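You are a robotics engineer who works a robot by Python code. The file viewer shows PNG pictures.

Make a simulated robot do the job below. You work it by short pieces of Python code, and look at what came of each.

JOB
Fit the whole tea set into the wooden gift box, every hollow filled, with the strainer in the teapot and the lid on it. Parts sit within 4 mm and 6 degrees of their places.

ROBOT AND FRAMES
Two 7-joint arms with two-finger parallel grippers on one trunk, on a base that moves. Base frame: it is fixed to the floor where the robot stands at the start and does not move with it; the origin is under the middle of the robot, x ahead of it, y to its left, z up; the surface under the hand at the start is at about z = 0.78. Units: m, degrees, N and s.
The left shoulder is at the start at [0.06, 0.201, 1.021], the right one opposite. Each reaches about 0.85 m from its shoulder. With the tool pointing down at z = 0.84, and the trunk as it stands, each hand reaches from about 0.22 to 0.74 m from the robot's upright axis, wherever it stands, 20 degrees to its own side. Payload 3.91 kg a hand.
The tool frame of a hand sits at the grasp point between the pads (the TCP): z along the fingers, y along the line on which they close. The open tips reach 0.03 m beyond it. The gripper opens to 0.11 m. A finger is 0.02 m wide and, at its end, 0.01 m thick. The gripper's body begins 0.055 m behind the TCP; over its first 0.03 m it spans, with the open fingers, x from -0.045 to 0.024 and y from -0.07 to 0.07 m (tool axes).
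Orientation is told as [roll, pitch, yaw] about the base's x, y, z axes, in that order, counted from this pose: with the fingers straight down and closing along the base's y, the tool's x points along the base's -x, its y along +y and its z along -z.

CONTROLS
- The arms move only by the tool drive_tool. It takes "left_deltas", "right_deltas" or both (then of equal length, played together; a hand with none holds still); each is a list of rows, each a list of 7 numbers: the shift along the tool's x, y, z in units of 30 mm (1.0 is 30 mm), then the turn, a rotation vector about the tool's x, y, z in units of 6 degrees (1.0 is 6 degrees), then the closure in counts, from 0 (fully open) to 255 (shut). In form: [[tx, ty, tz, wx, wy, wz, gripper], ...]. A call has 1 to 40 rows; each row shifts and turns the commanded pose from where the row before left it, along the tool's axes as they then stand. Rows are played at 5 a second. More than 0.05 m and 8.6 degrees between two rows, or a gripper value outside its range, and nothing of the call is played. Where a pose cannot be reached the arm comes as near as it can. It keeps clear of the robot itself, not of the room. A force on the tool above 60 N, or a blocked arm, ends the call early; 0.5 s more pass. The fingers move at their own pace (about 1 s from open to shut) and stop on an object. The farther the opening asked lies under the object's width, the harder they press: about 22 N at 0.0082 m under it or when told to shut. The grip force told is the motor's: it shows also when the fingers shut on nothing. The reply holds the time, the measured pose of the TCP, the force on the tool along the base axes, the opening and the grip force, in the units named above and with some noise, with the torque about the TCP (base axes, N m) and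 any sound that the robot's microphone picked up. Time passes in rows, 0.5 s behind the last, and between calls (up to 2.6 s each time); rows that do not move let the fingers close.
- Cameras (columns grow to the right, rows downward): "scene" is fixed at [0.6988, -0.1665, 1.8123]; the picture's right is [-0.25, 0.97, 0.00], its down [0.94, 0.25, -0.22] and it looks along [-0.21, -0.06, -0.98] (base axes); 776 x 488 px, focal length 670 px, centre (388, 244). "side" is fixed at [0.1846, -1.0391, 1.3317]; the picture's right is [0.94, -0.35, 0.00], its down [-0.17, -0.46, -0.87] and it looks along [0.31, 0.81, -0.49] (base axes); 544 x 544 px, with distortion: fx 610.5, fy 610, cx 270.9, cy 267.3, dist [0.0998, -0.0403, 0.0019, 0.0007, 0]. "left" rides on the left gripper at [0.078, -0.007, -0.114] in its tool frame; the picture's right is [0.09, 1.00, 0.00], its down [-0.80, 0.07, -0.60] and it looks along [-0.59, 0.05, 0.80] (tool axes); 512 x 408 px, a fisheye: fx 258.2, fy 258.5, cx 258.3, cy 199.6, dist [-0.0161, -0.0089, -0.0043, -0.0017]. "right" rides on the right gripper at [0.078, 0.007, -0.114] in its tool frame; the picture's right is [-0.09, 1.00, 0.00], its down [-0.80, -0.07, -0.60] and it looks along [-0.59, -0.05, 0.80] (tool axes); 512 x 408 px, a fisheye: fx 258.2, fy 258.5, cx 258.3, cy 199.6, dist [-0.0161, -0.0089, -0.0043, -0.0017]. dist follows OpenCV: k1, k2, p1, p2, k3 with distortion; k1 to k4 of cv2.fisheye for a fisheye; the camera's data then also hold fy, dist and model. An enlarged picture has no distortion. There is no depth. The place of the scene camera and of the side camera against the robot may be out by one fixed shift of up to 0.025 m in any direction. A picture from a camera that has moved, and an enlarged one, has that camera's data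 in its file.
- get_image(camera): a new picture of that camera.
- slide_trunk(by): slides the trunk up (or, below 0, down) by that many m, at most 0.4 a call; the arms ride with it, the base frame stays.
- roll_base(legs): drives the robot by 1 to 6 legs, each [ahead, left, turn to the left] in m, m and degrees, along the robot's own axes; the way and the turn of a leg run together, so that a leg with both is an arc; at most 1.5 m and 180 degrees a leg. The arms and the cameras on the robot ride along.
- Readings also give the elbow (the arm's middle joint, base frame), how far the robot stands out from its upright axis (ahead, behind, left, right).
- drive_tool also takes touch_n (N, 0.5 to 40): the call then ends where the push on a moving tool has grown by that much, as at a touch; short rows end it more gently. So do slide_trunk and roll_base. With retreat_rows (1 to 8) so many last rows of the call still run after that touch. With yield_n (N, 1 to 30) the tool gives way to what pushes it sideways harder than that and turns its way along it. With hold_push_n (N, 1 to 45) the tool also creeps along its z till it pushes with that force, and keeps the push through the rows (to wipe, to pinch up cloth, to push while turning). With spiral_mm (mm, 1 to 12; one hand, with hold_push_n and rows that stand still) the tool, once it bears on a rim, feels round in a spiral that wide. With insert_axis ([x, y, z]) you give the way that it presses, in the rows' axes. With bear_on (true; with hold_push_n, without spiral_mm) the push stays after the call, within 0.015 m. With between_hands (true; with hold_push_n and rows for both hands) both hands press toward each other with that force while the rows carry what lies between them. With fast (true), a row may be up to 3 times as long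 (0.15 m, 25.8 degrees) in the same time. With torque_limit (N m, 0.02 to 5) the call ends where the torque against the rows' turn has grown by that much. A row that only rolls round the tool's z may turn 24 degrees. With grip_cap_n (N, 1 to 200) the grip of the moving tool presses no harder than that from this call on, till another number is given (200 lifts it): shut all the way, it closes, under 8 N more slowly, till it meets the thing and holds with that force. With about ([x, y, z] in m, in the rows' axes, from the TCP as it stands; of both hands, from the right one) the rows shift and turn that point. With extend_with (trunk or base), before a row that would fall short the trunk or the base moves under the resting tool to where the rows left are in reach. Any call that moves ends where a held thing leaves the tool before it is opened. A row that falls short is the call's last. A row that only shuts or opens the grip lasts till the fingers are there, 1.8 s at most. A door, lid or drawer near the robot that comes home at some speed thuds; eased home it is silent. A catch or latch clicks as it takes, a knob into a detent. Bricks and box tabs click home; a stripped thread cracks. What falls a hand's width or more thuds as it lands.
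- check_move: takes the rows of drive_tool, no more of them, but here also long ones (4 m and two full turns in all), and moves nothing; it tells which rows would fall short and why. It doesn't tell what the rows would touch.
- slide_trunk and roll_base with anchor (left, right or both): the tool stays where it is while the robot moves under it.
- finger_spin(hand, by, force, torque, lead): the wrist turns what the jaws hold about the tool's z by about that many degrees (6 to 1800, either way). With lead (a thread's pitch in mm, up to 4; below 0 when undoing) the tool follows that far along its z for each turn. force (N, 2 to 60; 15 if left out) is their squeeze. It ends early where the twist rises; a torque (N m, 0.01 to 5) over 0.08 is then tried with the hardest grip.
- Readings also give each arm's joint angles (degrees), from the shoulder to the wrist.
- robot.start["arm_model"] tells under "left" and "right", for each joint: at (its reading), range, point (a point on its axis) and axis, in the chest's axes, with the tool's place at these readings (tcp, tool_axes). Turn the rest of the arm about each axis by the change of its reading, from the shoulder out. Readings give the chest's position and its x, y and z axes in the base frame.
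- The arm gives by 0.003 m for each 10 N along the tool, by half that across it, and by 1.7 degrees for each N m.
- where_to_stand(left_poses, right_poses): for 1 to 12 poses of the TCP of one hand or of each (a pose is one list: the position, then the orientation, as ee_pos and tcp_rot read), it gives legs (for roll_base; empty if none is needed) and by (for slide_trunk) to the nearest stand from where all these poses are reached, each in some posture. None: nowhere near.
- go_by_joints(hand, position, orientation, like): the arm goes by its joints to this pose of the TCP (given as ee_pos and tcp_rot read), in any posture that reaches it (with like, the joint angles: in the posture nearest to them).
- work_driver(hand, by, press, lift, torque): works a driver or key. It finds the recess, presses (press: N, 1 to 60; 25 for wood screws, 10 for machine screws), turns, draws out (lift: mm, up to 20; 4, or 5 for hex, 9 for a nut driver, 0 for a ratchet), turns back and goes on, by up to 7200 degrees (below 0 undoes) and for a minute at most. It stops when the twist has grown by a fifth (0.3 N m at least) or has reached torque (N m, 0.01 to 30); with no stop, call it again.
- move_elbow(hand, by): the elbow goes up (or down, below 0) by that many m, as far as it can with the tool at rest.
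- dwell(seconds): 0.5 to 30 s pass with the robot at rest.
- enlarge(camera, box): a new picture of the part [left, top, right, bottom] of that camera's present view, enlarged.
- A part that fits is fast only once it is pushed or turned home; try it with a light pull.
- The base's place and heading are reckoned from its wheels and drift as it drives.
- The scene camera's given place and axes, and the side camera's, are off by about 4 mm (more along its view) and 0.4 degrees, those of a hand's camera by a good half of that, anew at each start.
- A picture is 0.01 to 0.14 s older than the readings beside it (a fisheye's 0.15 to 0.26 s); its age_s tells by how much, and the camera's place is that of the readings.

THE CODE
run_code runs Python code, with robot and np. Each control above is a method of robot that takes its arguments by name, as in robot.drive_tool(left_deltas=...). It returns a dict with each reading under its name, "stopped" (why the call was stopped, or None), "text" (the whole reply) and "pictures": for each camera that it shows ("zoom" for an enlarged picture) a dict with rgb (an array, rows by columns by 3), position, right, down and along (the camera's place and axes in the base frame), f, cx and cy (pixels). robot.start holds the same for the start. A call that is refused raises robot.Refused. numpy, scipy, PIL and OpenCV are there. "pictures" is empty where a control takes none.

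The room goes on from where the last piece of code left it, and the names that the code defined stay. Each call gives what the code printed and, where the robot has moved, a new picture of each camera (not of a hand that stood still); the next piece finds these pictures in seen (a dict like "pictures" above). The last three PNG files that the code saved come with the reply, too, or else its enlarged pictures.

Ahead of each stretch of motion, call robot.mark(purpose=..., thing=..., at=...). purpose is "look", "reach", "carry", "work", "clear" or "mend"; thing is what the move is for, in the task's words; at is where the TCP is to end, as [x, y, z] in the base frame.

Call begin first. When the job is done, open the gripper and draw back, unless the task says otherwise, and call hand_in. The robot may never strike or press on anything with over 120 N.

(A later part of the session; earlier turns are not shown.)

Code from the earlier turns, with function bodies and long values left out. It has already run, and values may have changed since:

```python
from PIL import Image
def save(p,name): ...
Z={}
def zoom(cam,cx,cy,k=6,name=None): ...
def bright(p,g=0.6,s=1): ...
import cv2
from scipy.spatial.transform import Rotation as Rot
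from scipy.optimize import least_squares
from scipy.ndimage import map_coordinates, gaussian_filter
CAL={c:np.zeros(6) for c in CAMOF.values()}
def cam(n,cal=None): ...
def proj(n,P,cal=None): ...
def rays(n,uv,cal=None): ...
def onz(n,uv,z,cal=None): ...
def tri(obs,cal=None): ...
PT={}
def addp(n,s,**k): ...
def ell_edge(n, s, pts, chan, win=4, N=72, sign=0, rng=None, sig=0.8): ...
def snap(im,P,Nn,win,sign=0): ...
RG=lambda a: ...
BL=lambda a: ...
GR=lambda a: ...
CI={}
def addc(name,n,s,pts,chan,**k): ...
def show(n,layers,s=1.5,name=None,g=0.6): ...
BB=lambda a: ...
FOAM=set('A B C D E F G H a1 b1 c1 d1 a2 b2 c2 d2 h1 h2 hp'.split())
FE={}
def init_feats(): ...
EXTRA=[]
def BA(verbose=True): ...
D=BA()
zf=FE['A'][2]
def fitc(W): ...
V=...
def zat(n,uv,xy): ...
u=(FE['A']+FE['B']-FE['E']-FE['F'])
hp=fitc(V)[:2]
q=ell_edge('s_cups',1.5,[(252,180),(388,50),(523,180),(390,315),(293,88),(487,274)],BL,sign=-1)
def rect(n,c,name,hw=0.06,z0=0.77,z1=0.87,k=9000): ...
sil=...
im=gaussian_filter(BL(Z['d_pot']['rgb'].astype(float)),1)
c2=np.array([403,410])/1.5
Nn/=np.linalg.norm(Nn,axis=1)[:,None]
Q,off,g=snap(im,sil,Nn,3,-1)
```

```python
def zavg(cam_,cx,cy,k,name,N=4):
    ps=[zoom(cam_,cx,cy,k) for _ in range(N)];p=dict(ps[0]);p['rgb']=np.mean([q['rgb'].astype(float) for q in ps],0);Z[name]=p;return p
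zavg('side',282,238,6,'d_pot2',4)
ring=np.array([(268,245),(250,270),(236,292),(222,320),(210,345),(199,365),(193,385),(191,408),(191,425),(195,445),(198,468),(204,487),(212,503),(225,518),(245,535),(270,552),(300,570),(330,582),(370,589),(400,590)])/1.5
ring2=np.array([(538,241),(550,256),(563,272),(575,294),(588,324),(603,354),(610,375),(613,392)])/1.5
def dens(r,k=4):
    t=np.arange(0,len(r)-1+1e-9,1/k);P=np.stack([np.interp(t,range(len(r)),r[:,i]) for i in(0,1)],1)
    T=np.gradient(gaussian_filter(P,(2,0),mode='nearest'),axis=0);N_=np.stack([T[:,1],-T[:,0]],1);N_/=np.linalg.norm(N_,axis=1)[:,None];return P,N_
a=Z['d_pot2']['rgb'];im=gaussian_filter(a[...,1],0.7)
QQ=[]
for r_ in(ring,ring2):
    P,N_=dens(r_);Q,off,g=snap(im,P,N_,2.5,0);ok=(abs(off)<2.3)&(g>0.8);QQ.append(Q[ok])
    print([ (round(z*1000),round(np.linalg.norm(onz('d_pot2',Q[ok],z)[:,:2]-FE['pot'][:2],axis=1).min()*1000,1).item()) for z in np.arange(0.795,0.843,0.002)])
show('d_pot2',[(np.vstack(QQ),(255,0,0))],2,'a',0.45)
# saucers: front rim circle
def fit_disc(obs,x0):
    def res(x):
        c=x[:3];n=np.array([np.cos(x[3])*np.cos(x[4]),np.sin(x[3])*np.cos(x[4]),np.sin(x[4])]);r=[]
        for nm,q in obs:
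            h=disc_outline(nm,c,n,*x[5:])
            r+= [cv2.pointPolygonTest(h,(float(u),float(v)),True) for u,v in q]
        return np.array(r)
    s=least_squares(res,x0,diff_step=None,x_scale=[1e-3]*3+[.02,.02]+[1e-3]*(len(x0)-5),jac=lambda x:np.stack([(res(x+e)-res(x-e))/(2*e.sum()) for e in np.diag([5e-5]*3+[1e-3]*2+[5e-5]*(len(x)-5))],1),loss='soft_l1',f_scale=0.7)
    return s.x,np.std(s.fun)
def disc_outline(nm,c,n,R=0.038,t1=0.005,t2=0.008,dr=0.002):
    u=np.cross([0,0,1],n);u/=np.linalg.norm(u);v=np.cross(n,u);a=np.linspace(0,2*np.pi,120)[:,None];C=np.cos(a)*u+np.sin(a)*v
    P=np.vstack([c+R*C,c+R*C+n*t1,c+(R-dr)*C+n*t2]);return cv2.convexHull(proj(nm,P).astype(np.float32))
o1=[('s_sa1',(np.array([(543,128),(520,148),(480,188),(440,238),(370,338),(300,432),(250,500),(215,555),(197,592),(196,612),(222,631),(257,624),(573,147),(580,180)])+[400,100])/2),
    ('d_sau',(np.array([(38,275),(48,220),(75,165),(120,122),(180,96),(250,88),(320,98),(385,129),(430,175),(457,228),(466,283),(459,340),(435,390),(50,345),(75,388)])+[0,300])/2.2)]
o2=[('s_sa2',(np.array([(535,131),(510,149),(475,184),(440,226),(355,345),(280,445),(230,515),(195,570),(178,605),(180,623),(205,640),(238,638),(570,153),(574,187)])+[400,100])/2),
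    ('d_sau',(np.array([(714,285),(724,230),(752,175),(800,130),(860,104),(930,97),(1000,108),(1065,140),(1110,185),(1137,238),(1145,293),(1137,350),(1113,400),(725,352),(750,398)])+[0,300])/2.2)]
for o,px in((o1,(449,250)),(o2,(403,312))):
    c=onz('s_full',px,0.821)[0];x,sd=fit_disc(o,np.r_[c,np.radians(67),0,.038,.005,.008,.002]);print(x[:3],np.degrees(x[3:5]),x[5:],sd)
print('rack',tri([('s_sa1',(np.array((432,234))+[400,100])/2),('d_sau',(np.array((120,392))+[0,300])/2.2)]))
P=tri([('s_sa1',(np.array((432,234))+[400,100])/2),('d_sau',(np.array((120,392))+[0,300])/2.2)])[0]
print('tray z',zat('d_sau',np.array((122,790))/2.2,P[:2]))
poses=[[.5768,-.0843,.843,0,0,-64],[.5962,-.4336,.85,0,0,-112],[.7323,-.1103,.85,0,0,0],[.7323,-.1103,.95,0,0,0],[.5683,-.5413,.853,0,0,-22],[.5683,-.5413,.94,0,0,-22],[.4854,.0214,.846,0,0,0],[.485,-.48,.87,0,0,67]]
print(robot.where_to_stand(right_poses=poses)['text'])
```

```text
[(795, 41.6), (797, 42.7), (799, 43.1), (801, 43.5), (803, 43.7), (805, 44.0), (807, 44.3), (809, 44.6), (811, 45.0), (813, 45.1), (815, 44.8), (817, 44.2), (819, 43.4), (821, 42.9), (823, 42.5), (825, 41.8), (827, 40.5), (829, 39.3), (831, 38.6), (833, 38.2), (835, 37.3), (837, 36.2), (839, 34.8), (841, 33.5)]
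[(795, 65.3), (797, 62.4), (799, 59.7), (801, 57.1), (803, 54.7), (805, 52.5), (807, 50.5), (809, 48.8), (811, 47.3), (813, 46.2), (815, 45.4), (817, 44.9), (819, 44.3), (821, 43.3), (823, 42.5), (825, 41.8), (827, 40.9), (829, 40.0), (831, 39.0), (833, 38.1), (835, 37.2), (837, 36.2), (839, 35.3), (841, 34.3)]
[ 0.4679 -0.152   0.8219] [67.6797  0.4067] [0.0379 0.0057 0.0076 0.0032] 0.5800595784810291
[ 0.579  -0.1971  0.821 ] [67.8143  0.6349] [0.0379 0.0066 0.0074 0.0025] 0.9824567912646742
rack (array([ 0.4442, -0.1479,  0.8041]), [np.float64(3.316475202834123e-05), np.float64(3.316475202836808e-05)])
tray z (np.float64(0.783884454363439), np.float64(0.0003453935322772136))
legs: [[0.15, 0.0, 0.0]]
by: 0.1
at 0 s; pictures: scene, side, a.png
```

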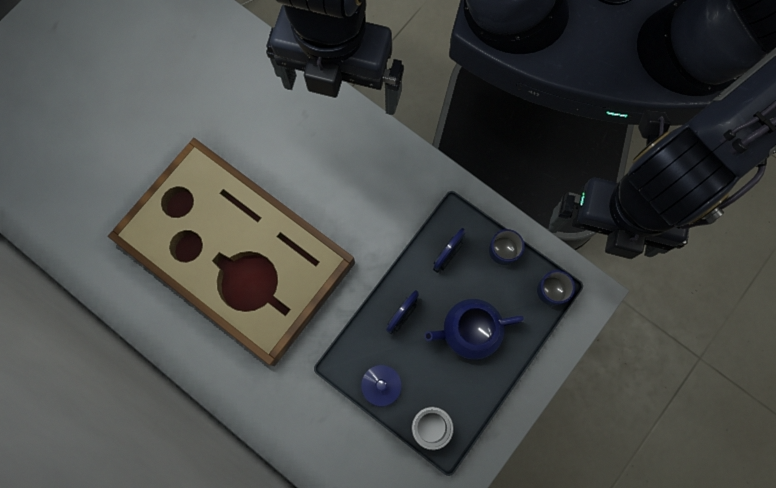

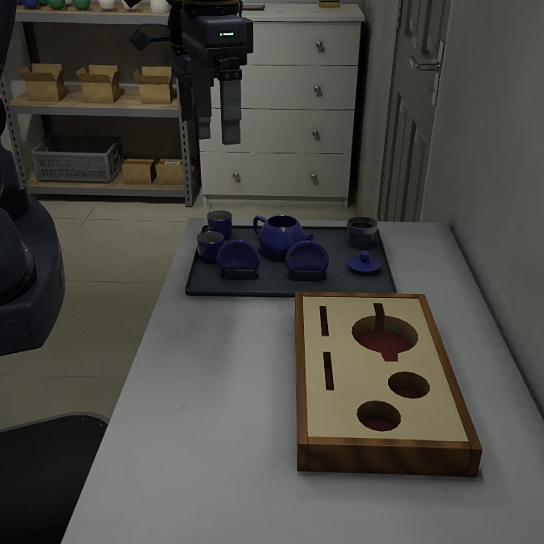

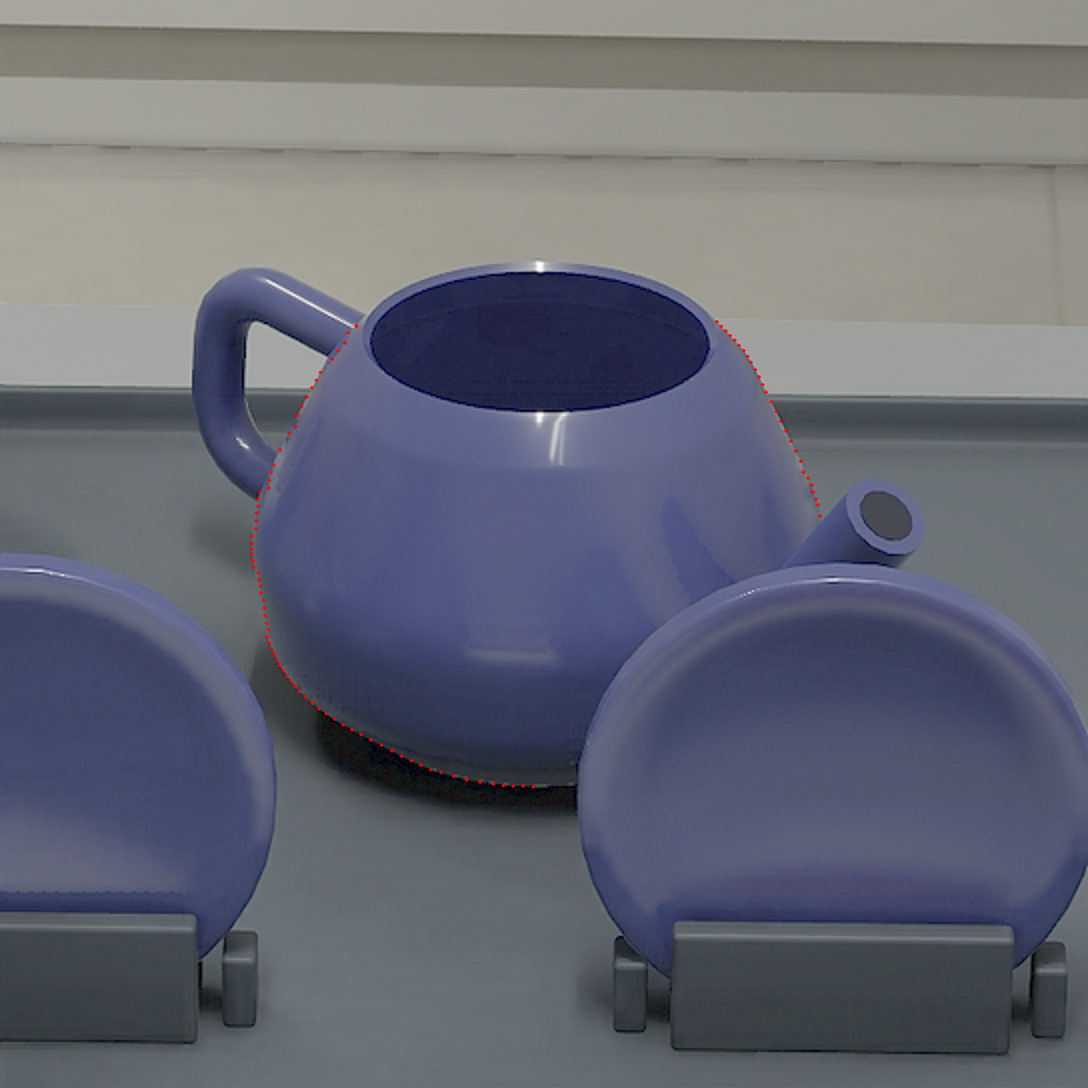

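```python
R0=Rot.from_matrix(np.diag([-1.,1,-1]))
def ori(rpy): return Rot.from_euler('xyz',rpy,degrees=True)*R0
def rpy(R): return (R*R0.inv()).as_euler('xyz',degrees=True)
LAST=dict(robot.start)
def pose(h): return np.array(LAST[h+'_ee_pos']),ori(LAST[h+'_tcp_rot'])
def cnt(w): return float(np.clip(255*(1-w/0.11),0,255))
def to_rows(p,R,Ps,Rs,gs):
    rows=[]
    for P,Q,g in zip(Ps,Rs,gs):
        rows.append([*(R.inv().apply(P-p)/0.03),*(np.degrees((R.inv()*Q).as_rotvec())/6),float(g)]);p,R=P,Q
    return [[float(v) for v in r] for r in rows]
def curve(pts,rad=0.04):
    pts=[np.array(p,float) for p in pts];out=[pts[0]]
    for i in range(1,len(pts)-1):
        a,b,c=pts[i-1:i+2];r=rad[i-1] if hasattr(rad,'__len__') else rad
        ra,rc=(r if hasattr(r,'__len__') else (r,r))
        la,lc=np.linalg.norm(a-b),np.linalg.norm(c-b)
        A=b+(a-b)/la*min(ra,la*(0.5 if i>1 else 1));C=b+(c-b)/lc*min(rc,lc*(0.5 if i<len(pts)-2 else 1))
        out+=[(1-t)**2*A+2*t*(1-t)*b+t*t*C for t in np.linspace(0,1,25)]
    out.append(pts[-1]);out=np.array(out);s=np.r_[0,np.cumsum(np.linalg.norm(np.diff(out,axis=0),axis=1))];return out,s
def ease(N,k=3):
    v=np.minimum(1,np.minimum(np.arange(N)+.6,N-np.arange(N)-.4)/k);return np.cumsum(v)/v.sum()
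def plan(p,R,pts,e1,g0,g1=None,step=0.035,rad=0.04,turn=(0,1),gwin=(0,0.5),N=None,k=3):
    C,s=curve([p]+list(pts),rad);e0=rpy(R);e1=np.array(e1,float);g1=g0 if g1 is None else g1
    for n in ([N] if N else range(2,200)):
        u=ease(n,k);Ps=np.stack([np.interp(u*s[-1],s,C[:,i]) for i in range(3)],1)
        w=np.clip((u-turn[0])/(turn[1]-turn[0]),0,1);w=0.6*w+0.4*w*w*(3-2*w)
        Rs=[ori(e0+(e1-e0)*x) for x in w];gs=np.where(u>gwin[0],g1,g0)
        rows=to_rows(p,R,Ps,Rs,gs);a=np.array(rows)
        if np.linalg.norm(a[:,:3],axis=1).max()*.03<=step and np.linalg.norm(a[:,3:6],axis=1).max()*6<=8.0: break
    return rows
def rep(r,h='right'):
    LAST.update({k:v for k,v in r.items() if k!='pictures'})
    print('stopped:',r['stopped'],'t',r.get('time_s'),{k[len(h)+1:]:v for k,v in r.items() if k.startswith(h+'_')},r.get('chest position'))
    for l in r['text'].split('\n'):
        if not l.startswith(('left_','right_','time_s','chest','trunk travel','stands out','robot x')): print('  |',l)
    return r
p,R=pose('right')
for nm,t,y in (('str',[.7323,-.1103,.852],0),('lid',[.693,-.197,.83],0),('h2',[.5683,-.5413,.853],-22)):
    print(nm,robot.check_move(right_deltas=plan(p,R,[t],[0,0,y],0))['text'])
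for z in(0.05,0.2,0.3): 
    W=onz('l_tray',np.array([(630,50),(680,90),(740,105),(950,130)])/2,z);print(z,W[:,:2].round(3).tolist(),W[:,:2]@[.9145,-.4045])
print(robot.get_image(camera='right').keys())
```

```text
str right hand would fall short: row 16, 17, 18 (row 16: joint 4 at its end (1 is at the shoulder); short by 0.015 m and 0.0 degrees; no clear posture reaches the last pose from here; it does with the base 0.1 m ahead and 0.0 to the left; it does with the tool turned by [21.0, -21.0, 0.0] degrees about the base axes; with extend_with the robot looks for a place from which the rows are in reach)
lid every row is in reach
h2 every row is in reach
0.05 [[0.206, -0.203], [0.23, -0.153], [0.236, -0.092], [0.235, 0.127]] [0.27   0.2727 0.253  0.1637]
0.2 [[0.227, -0.173], [0.249, -0.13], [0.254, -0.077], [0.253, 0.112]] [0.2778 0.2801 0.2631 0.1859]
0.3 [[0.242, -0.153], [0.261, -0.115], [0.265, -0.067], [0.265, 0.102]] [0.283  0.285  0.2698 0.2008]
dict_keys(['stopped', 'text', 'taken', 'pictures'])
at 0 s; pictures: scene, side
```

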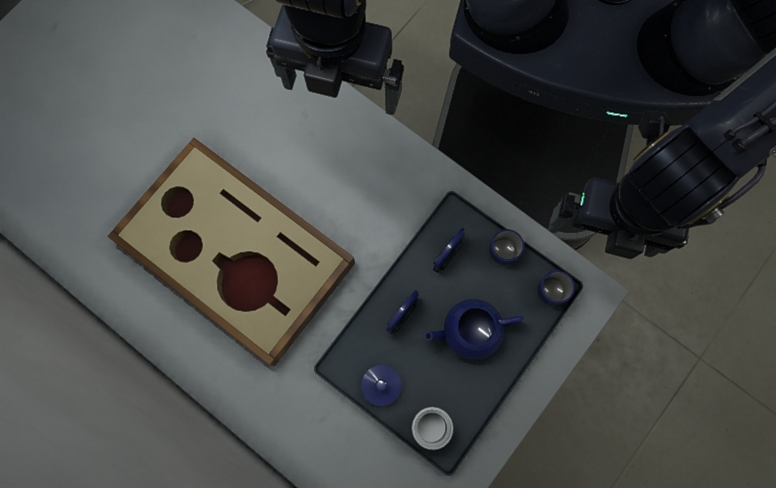

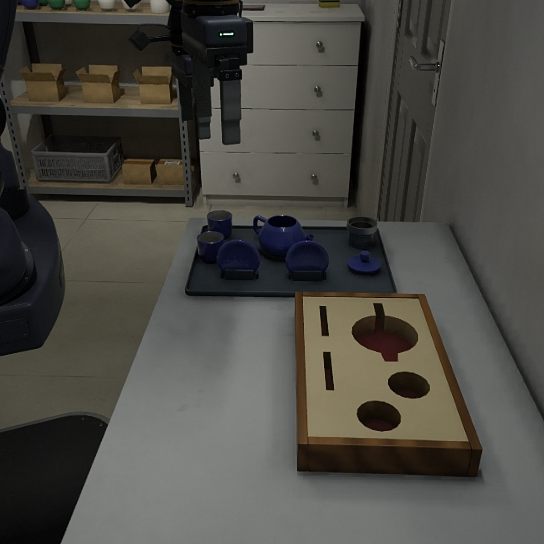

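```python
robot.mark(purpose='reach',thing='teapot',at=[0.467,-0.282,1.14])
r=rep(robot.roll_base(legs=[[0.08,0.04,0]]));print(r['text'])
def hproj(h,P,pic=None):
    p=pic or robot.get_image(camera=h)['pictures'][h]
    q=(np.atleast_2d(P)-p['position'])@np.stack([p['right'],p['down'],p['along']],1)
    rr=np.hypot(q[:,0],q[:,1]);th=np.arctan2(rr,q[:,2]);k=p['dist'];td=th*(1+k[0]*th**2+k[1]*th**4+k[2]*th**6+k[3]*th**8)
    return np.stack([p['cx']+p['f']*td*q[:,0]/rr,p['cy']+p['fy']*td*q[:,1]/rr],1)
def hzoom(h,P,size,name,grp=None):
    u,v=hproj(h,P)[0];size=int(size);l=int(np.clip(u-size/2,0,512-size));t=int(np.clip(v-size/2,0,408-size))
    p=robot.enlarge(camera=h,box=[l,t,l+size,t+size])['pictures']['zoom'];p['grp']=grp;Z[name]=p;return p
```

```text
stopped: None t 1.5 {'ee_pos': [0.4708, -0.281, 1.1397], 'tcp_rot': [0.1, 0.2, -0.1], 'contact_force': [-0.1, -0.5, 0.4], 'moment': [0.01, -0.03, 0.0], 'gripper_width': 0.1101, 'grip_force': 0.1, 'joint angles': [17.8, 2.6, 18.3, 86.0, -20.8, 91.7, 0.0], 'elbow': [0.1545, -0.2805, 1.3392]} [0.0839, 0.0401, 1.0213]
time_s: 1.5
left_ee_pos: [0.5272, 0.0657, 1.0369]
left_tcp_rot: [0.0, 0.2, 0.1]
left_contact_force: [-0.9, 0.5, 0.3]
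left_moment: [-0.01, 0.04, -0.03]
left_gripper_width: 0.1101
left_grip_force: 0.1
left_joint angles: [-35.9, 31.3, -5.4, 85.7, -14.9, 74.2, 36.6]
left_elbow: [0.2815, 0.2416, 1.3279]
right_ee_pos: [0.4708, -0.281, 1.1397]
right_tcp_rot: [0.1, 0.2, -0.1]
right_contact_force: [-0.1, -0.5, 0.4]
right_moment: [0.01, -0.03, 0.0]
right_gripper_width: 0.1101
right_grip_force: 0.1
right_joint angles: [17.8, 2.6, 18.3, 86.0, -20.8, 91.7, 0.0]
right_elbow: [0.1545, -0.2805, 1.3392]
trunk travel left (down, up): [-0.465, 0.125]
robot x, y, heading: [0.0823, 0.0391, -0.1]
stands out: [0.498, 0.287, 0.297, 0.393]
chest position: [0.0839, 0.0401, 1.0213]
chest axes: [[1.0, 0.0005, -0.0019], [-0.0005, 1.0, 0.0006], [0.0019, -0.0006, 1.0]]
at 1 s; pictures: scene, right, left, side
```

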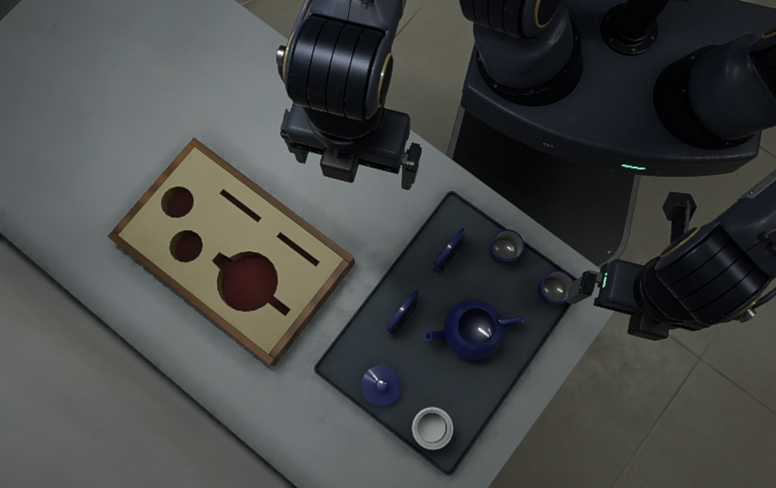

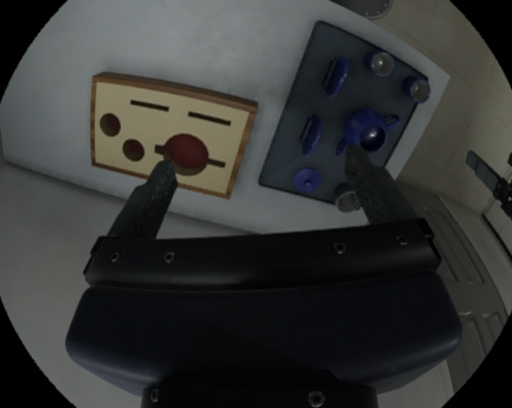

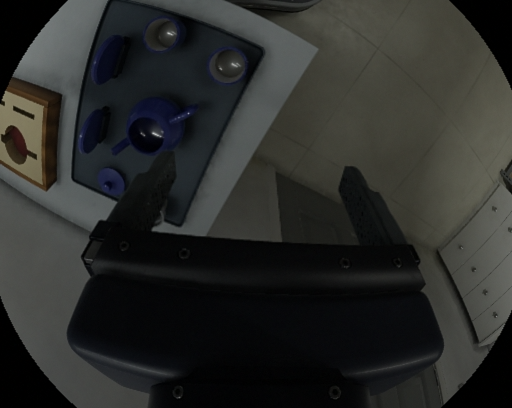

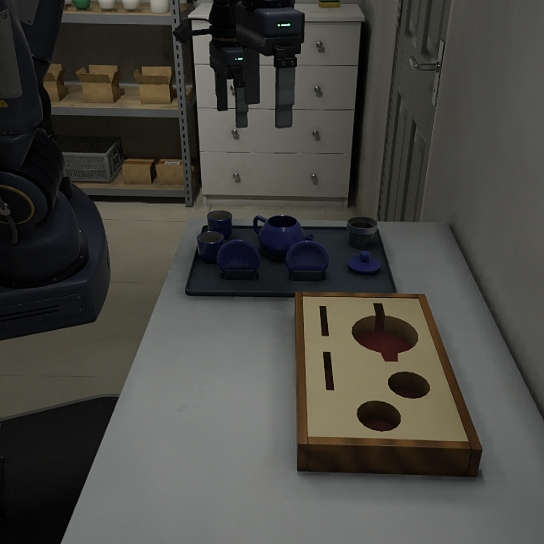

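```python
for h in('left','right'):
    for i in range(3):
        p=robot.get_image(camera=h)['pictures'][h];print(h,p['position']-robot.start['pictures'][h]['position'],p['right'],p['along'])
hzoom('right',[.55,-.46,.82],150,'r1_box','r1');hzoom('right',[.56,-.07,.83],170,'r1_tray','r1');hzoom('left',[.50,-.03,.83],160,'l1_tray','l1')
zoom('side',262,100,6,'d1_fing');bright(Z['d1_fing'],0.55,2).save('a.png')
zoom('scene',350,160,4.5,'s1_fing');bright(Z['s1_fing'],0.5,1.5).save('b.png')
def circ(c,r=None,N=90,z=None):
    a=np.linspace(0,2*np.pi,N,endpoint=False);r=c[3] if r is None else r
    return np.stack([c[0]+r*np.cos(a),c[1]+r*np.sin(a),np.full(N,c[2] if z is None else z)],1)
ims=[]
for n in('r1_box','r1_tray','l1_tray'):
    show(n,[(proj(n,circ(FE[k],N=24)),(255,0,0)) for k in CI]+[(proj(n,FE[k]),(0,255,0)) for k in PT],1.3,'tmp');ims.append(np.array(Image.open('tmp.png')))
import os;os.remove('tmp.png')
Image.fromarray(np.hstack(ims)).save('c.png')
```

```text
left [0.0822 0.041  0.0001] [-0.0881  0.9961  0.0013] [ 0.5902  0.0533 -0.8055]
left [0.0822 0.041  0.0001] [-0.0881  0.9961  0.0013] [ 0.5902  0.0533 -0.8055]
left [0.0822 0.041  0.0001] [-0.0881  0.9961  0.0013] [ 0.5902  0.0533 -0.8055]
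right [0.0807 0.0421 0.0006] [ 0.0882  0.9961 -0.    ] [ 0.589  -0.0522 -0.8064]
right [0.0807 0.0421 0.0006] [ 0.0882  0.9961 -0.    ] [ 0.589  -0.0522 -0.8064]
right [0.0807 0.0421 0.0006] [ 0.0882  0.9961 -0.    ] [ 0.589  -0.0522 -0.8064]
at 1 s; pictures: a.png, b.png, c.png
```

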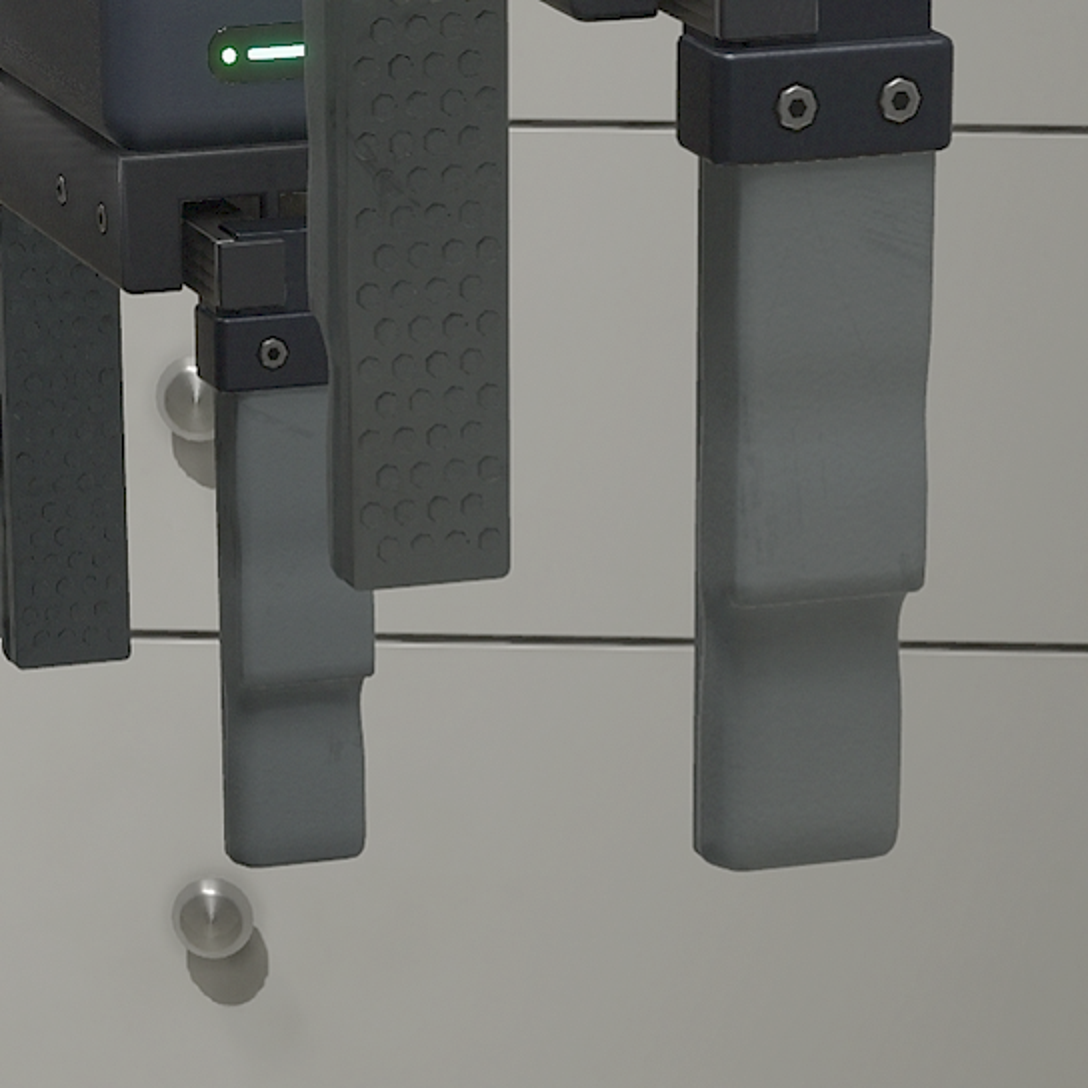

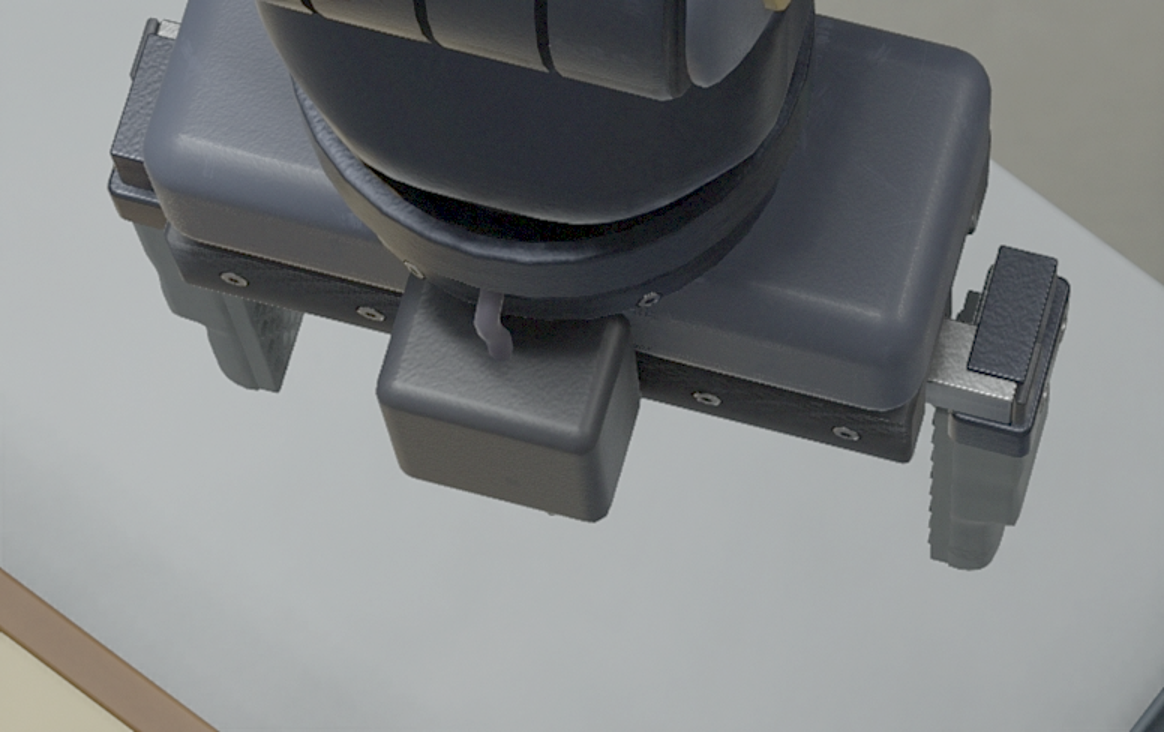

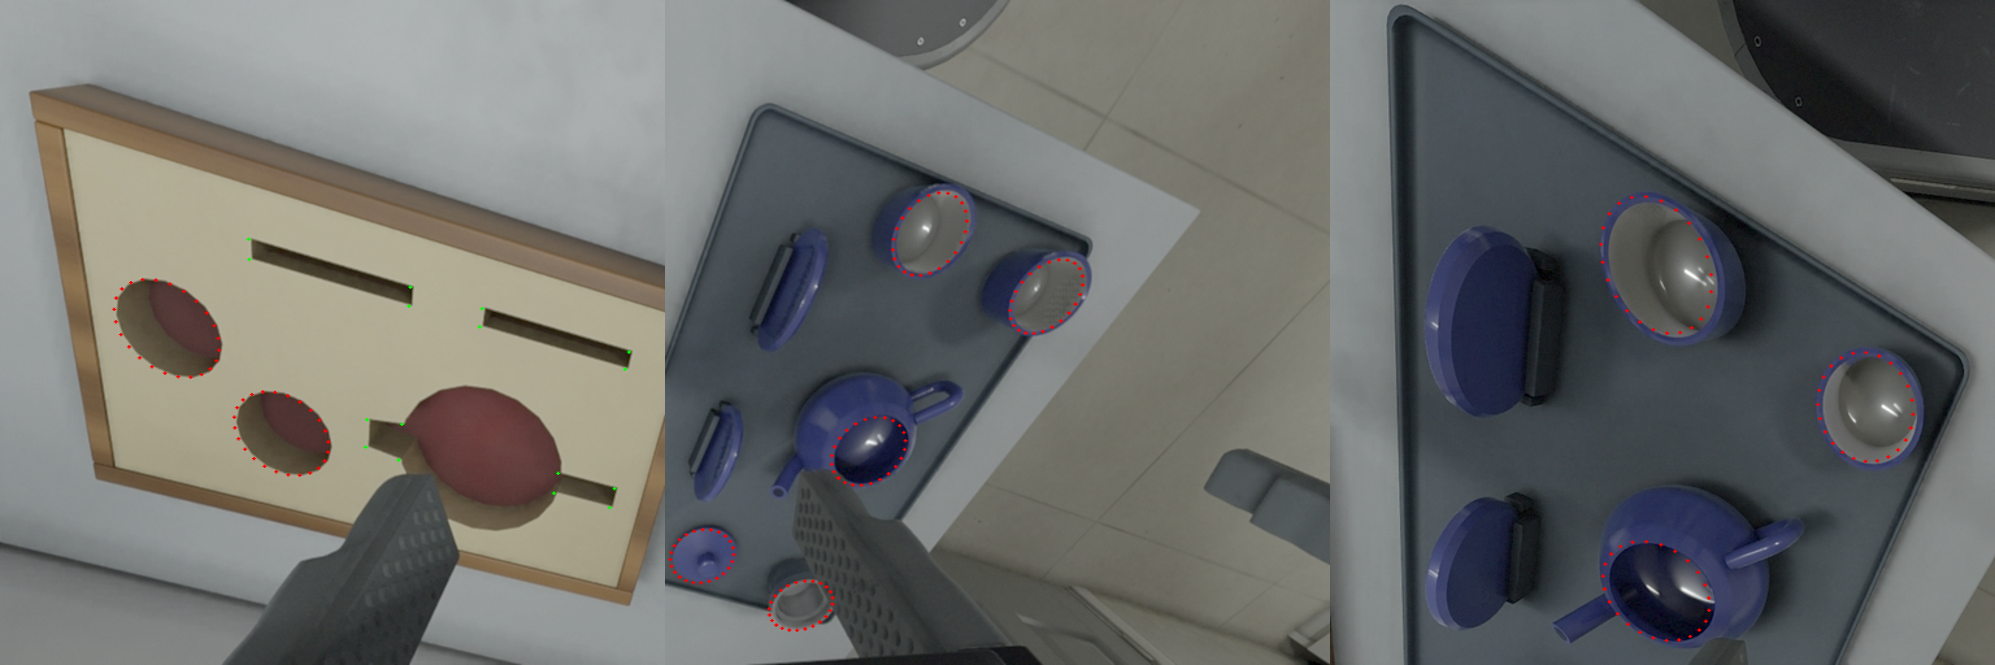

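```python
CMD={'right':[np.array([0.4705,-0.2815,1.14]),ori([0,0.15,-0.05]),0.],'left':[np.array([0.5272,0.0657,1.0369]),ori([0,0,0]),0.]}
LOG=[]
def mk(h,pts,e1=None,g=None,**k):
    p,R,g0=CMD[h];e1=rpy(R) if e1 is None else e1
    return plan(p,R,pts,e1,g0,g,**k),[np.array(pts[-1],float),ori(e1),g0 if g is None else g]
def run(rows,end,h='right',check=True,**opt):
    if check:
        t=robot.check_move(**{h+'_deltas':rows})['text']
        if 'every row' not in t: raise Exception(t)
    r=rep(robot.drive_tool(**{h+'_deltas':rows},**opt),h);CMD[h]=end
    e=np.array(r[h+'_ee_pos'])-end[0];LOG.append((end[0].copy(),rpy(end[1]),np.array(r[h+'_ee_pos']),np.array(r[h+'_tcp_rot']),r['stopped']))
    print('rows',len(rows),'cmd',end[0],rpy(end[1]).round(2),'meas-cmd mm',(e*1000).round(1));return r
pot=FE['pot'];tgt=[pot[0],pot[1]+0.001,0.90]
rr,er=mk('right',[[tgt[0],tgt[1],0.97],tgt],[0,0,-64.4],rad=[(0.12,0.06)],turn=(0,0.85),step=0.04)
rl,el=mk('left',[[0.47,0.33,1.08]],N=len(rr)-2);rl+=[[0,0,0,0,0,0,0]]*2
print(robot.check_move(left_deltas=rl,right_deltas=rr)['text'])
robot.mark(purpose='reach',thing='teapot',at=[float(v) for v in tgt])
r=run(rr,er,check=False,left_deltas=rl);CMD['left']=el
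```

```text
every row is in reach
stopped: None t 5.6 {'ee_pos': [0.5755, -0.0809, 0.9007], 'tcp_rot': [-0.1, -0.1, -64.2], 'contact_force': [-0.5, -0.8, -0.5], 'moment': [0.02, 0.0, 0.01], 'gripper_width': 0.1101, 'grip_force': 0.0, 'joint angles': [-5.1, 39.6, 12.1, 93.0, -32.4, 58.0, 99.0], 'elbow': [0.3554, -0.2333, 1.27]} [0.0833, 0.0401, 1.0205]
  | left joints allow a turn about the tool's z of: [170.0, -170.0]
  | right joints allow a turn about the tool's z of: [140.0, -290.0]
rows 15 cmd [ 0.5768 -0.0833  0.9   ] [  0.    0.  -64.4] meas-cmd mm [-1.3  2.4  0.7]
at 6 s; pictures: scene, right, left, side
```

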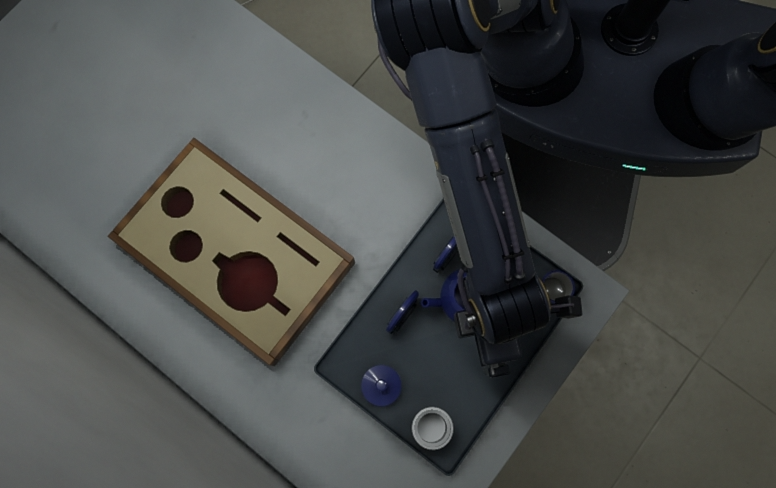

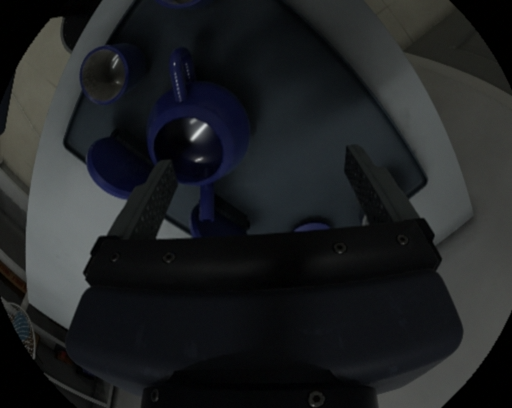

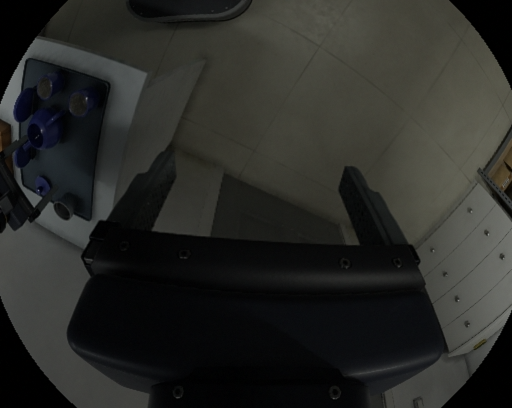

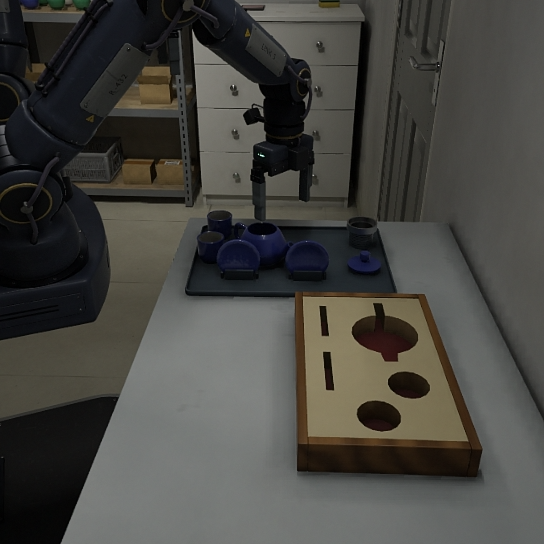

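```python
hzoom('right',[.54,-.085,.82],200,'r2_pot','r2');zoom('side',265,235,5,'d2_pot');zoom('scene',440,290,4.5,'s2_pot')
hzoom('right',[.46,-.09,.82],170,'r2_cup','r2');zoom('scene',406,406,5,'s2_lid');zoom('scene',230,250,2.2,'s2_box')
for n,s in(('r2_pot',2),('d2_pot',2),('s2_pot',1.5)):
    show(n,[(proj(n,circ(FE[k],N=24)),(255,0,0)) for k in CI],s,g=0.45)
```

```text
at 6 s; pictures: r2_pot_o.png, d2_pot_o.png, s2_pot_o.png
```

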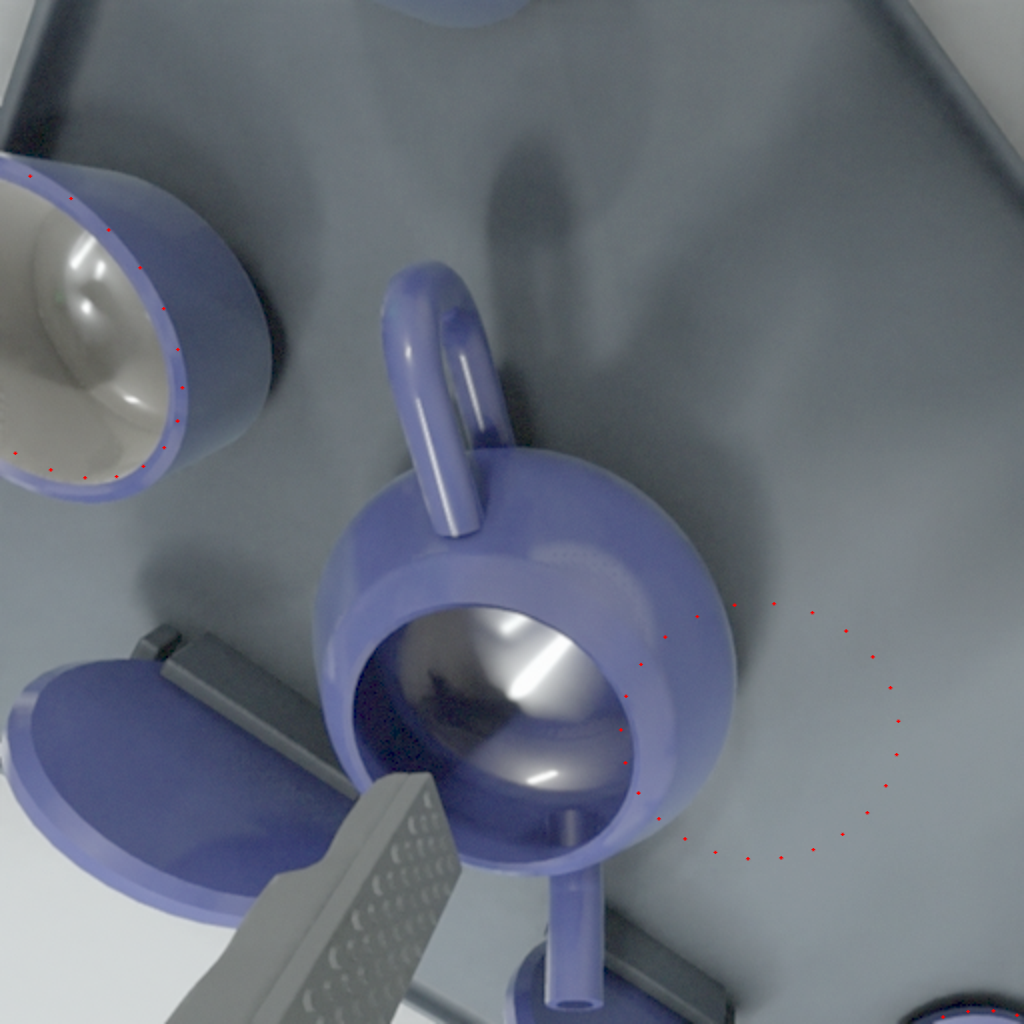

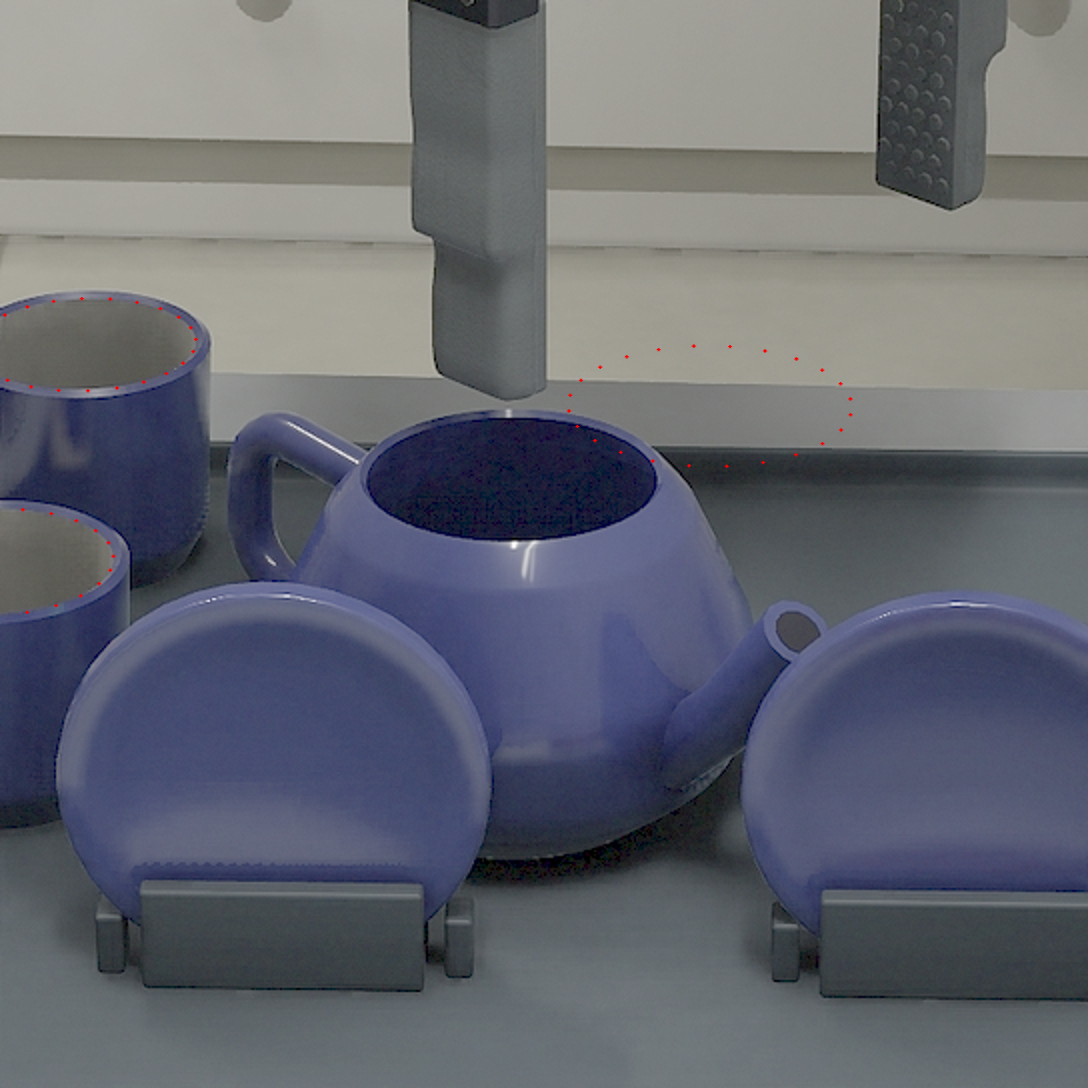

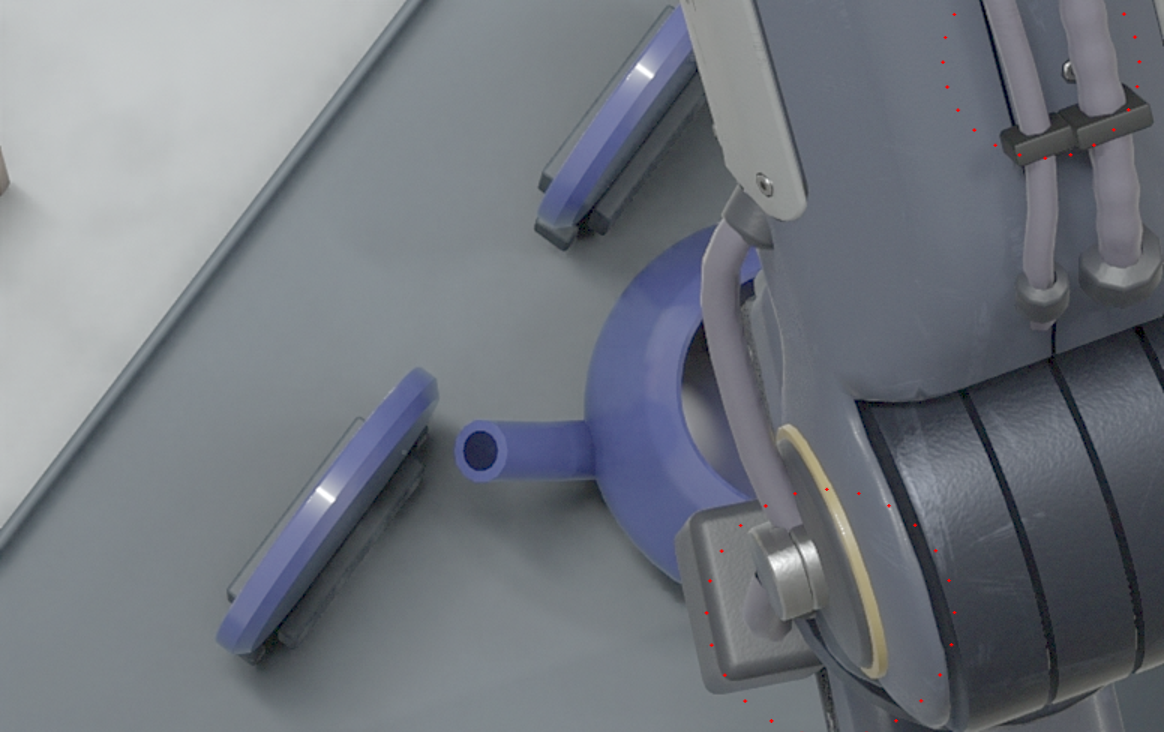

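```python
p,R=CMD['right'][:2]
hzoom('right',p+R.apply([0,-.055,.03]),86,'r2_fl','r2');hzoom('right',p+R.apply([0,.055,.03]),86,'r2_fr','r2')
TIP={'mp':[.01,-.055,.03],'mm':[-.01,-.055,.03],'pp':[.01,.055,.03],'pm':[-.01,.055,.03]}
def view(n,layers=(),s=1.5,g=0.5,rad=18):
    im=np.array(bright(Z[n],g,s))
    for pts,col in layers:
        for u,v in np.atleast_2d(pts):
            if np.isfinite(u+v) and abs(u)<1e4 and abs(v)<1e4: cv2.circle(im,(int((u*s-.5)*16),int((v*s-.5)*16)),rad,col,-1,cv2.LINE_AA,4)
    return im
def put(name,*ims):
    H=max(i.shape[0] for i in ims);Image.fromarray(np.hstack([np.pad(i,((0,H-i.shape[0]),(0,0),(0,0))) for i in ims])).save(name+'.png')
W=p+R.apply(np.array(list(TIP.values())))
put('a',*[view(n,[(proj(n,W),(255,0,0))],1.5,0.4) for n in('r2_fl','r2_fr')])
print(proj('d2_pot',W)*2)
def auto_c(n,c,chan,sign,win=4,N=90,mask=None,sig=0.9,thr=0.35,tol=0.8):
    P=proj(n,circ(c,N=N));im=gaussian_filter(chan(Z[n]['rgb'].astype(float)),sig);H,W_=im.shape
    T=np.roll(P,-1,0)-np.roll(P,1,0);Nn=np.stack([T[:,1],-T[:,0]],1);Nn/=np.linalg.norm(Nn,axis=1)[:,None]
    if ((P-P.mean(0))*Nn).sum()<0:Nn=-Nn
    ok=(P[:,0]>win+2)&(P[:,0]<W_-win-2)&(P[:,1]>win+2)&(P[:,1]<H-win-2)
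    if mask is not None: ok&=mask(P)
    P,Nn=P[ok],Nn[ok];Q,off,g=snap(im,P,Nn,win,sign);ok=(abs(off)<win-.3)&(g>thr*np.percentile(g,70))
    A=np.c_[Nn,np.ones(len(P))];s=least_squares(lambda x:(A@x-off)[ok],np.zeros(3),loss='cauchy',f_scale=.5).x
    ok&=abs(A@s-off)<tol
    return Q[ok]
old={'r_box':'r0','r_tray':'r0','l_tray':'l0'}
for n,g in old.items(): Z[n]['grp']=g
for k,n,ch,sg,w in(('h1','r1_box',RG,1,4),('h2','r1_box',RG,1,4),('cupA','r1_tray',BL,1,3.5),('cupB','r1_tray',BL,1,3.5),('cupA','l1_tray',BL,1,5),('cupB','l1_tray',BL,1,5),('lid','r1_tray',BL,-1,3),('cupA','r2_cup',BL,1,10)):
    q=auto_c(n,FE[k],ch,sg,w,tol=1.2);print(k,n,len(q));CI[k].append((n,q))
addc('pot2','d2_pot',2,[(367,478),(512,417),(658,479),(512,541),(408,436),(615,522)],BB,sign=1)
c=onz('d2_pot',CI['pot2'][0][1],FE['pot'][2]);f=fitc(c);print(f);FE['pot2']=np.r_[f[:2],FE['pot'][2],f[2]]
CI['pot2'].append(('r2_pot',auto_c('r2_pot',FE['pot2'],BB,1,7,mask=lambda P:~((P[:,0]<240)&(P[:,1]>380)),tol=1.2)))
CI['pot2'].append(('s2_pot',auto_c('s2_pot',FE['pot2'],BL,1,4,mask=lambda P:(P[:,0]<700/1.5)|((P[:,0]<735/1.5)&(P[:,1]>450/1.5)))))
addp('s2_pot',1.5,sp2=(480,451.5));addp('d2_pot',2,sp2=(798,632))
addp('s_pot',1.5,sp=(177,443));addp('d_pot',1.5,sp=(664,387))
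put('b',view('r2_pot',[(CI['pot2'][1][1],(255,0,0))]),view('r2_cup',[(CI['cupA'][-1][1],(255,0,0))]))
put('c',view('s2_lid',[(proj('s2_lid',circ(FE[k],N=24)),(255,0,0)) for k in('lid','str')],1),view('s2_box',[(proj('s2_box',circ(FE[k],N=24)),(255,0,0)) for k in('h1','h2')]+[(proj('s2_box',FE[k]),(255,0,0)) for k in 'ABEF'],1))
```

```text
[[462.8471 369.2599]
 [542.0233 401.68  ]
 [864.6766 195.5365]
 [943.2856 224.2287]]
h1 r1_box 90
h2 r1_box 90
cupA r1_tray 74
cupB r1_tray 75
cupA l1_tray 51
cupB l1_tray 79
lid r1_tray 82
cupA r2_cup 90
[ 0.5312 -0.1009  0.0264  0.0258  0.0269]
at 6 s; pictures: a.png, b.png, c.png
```

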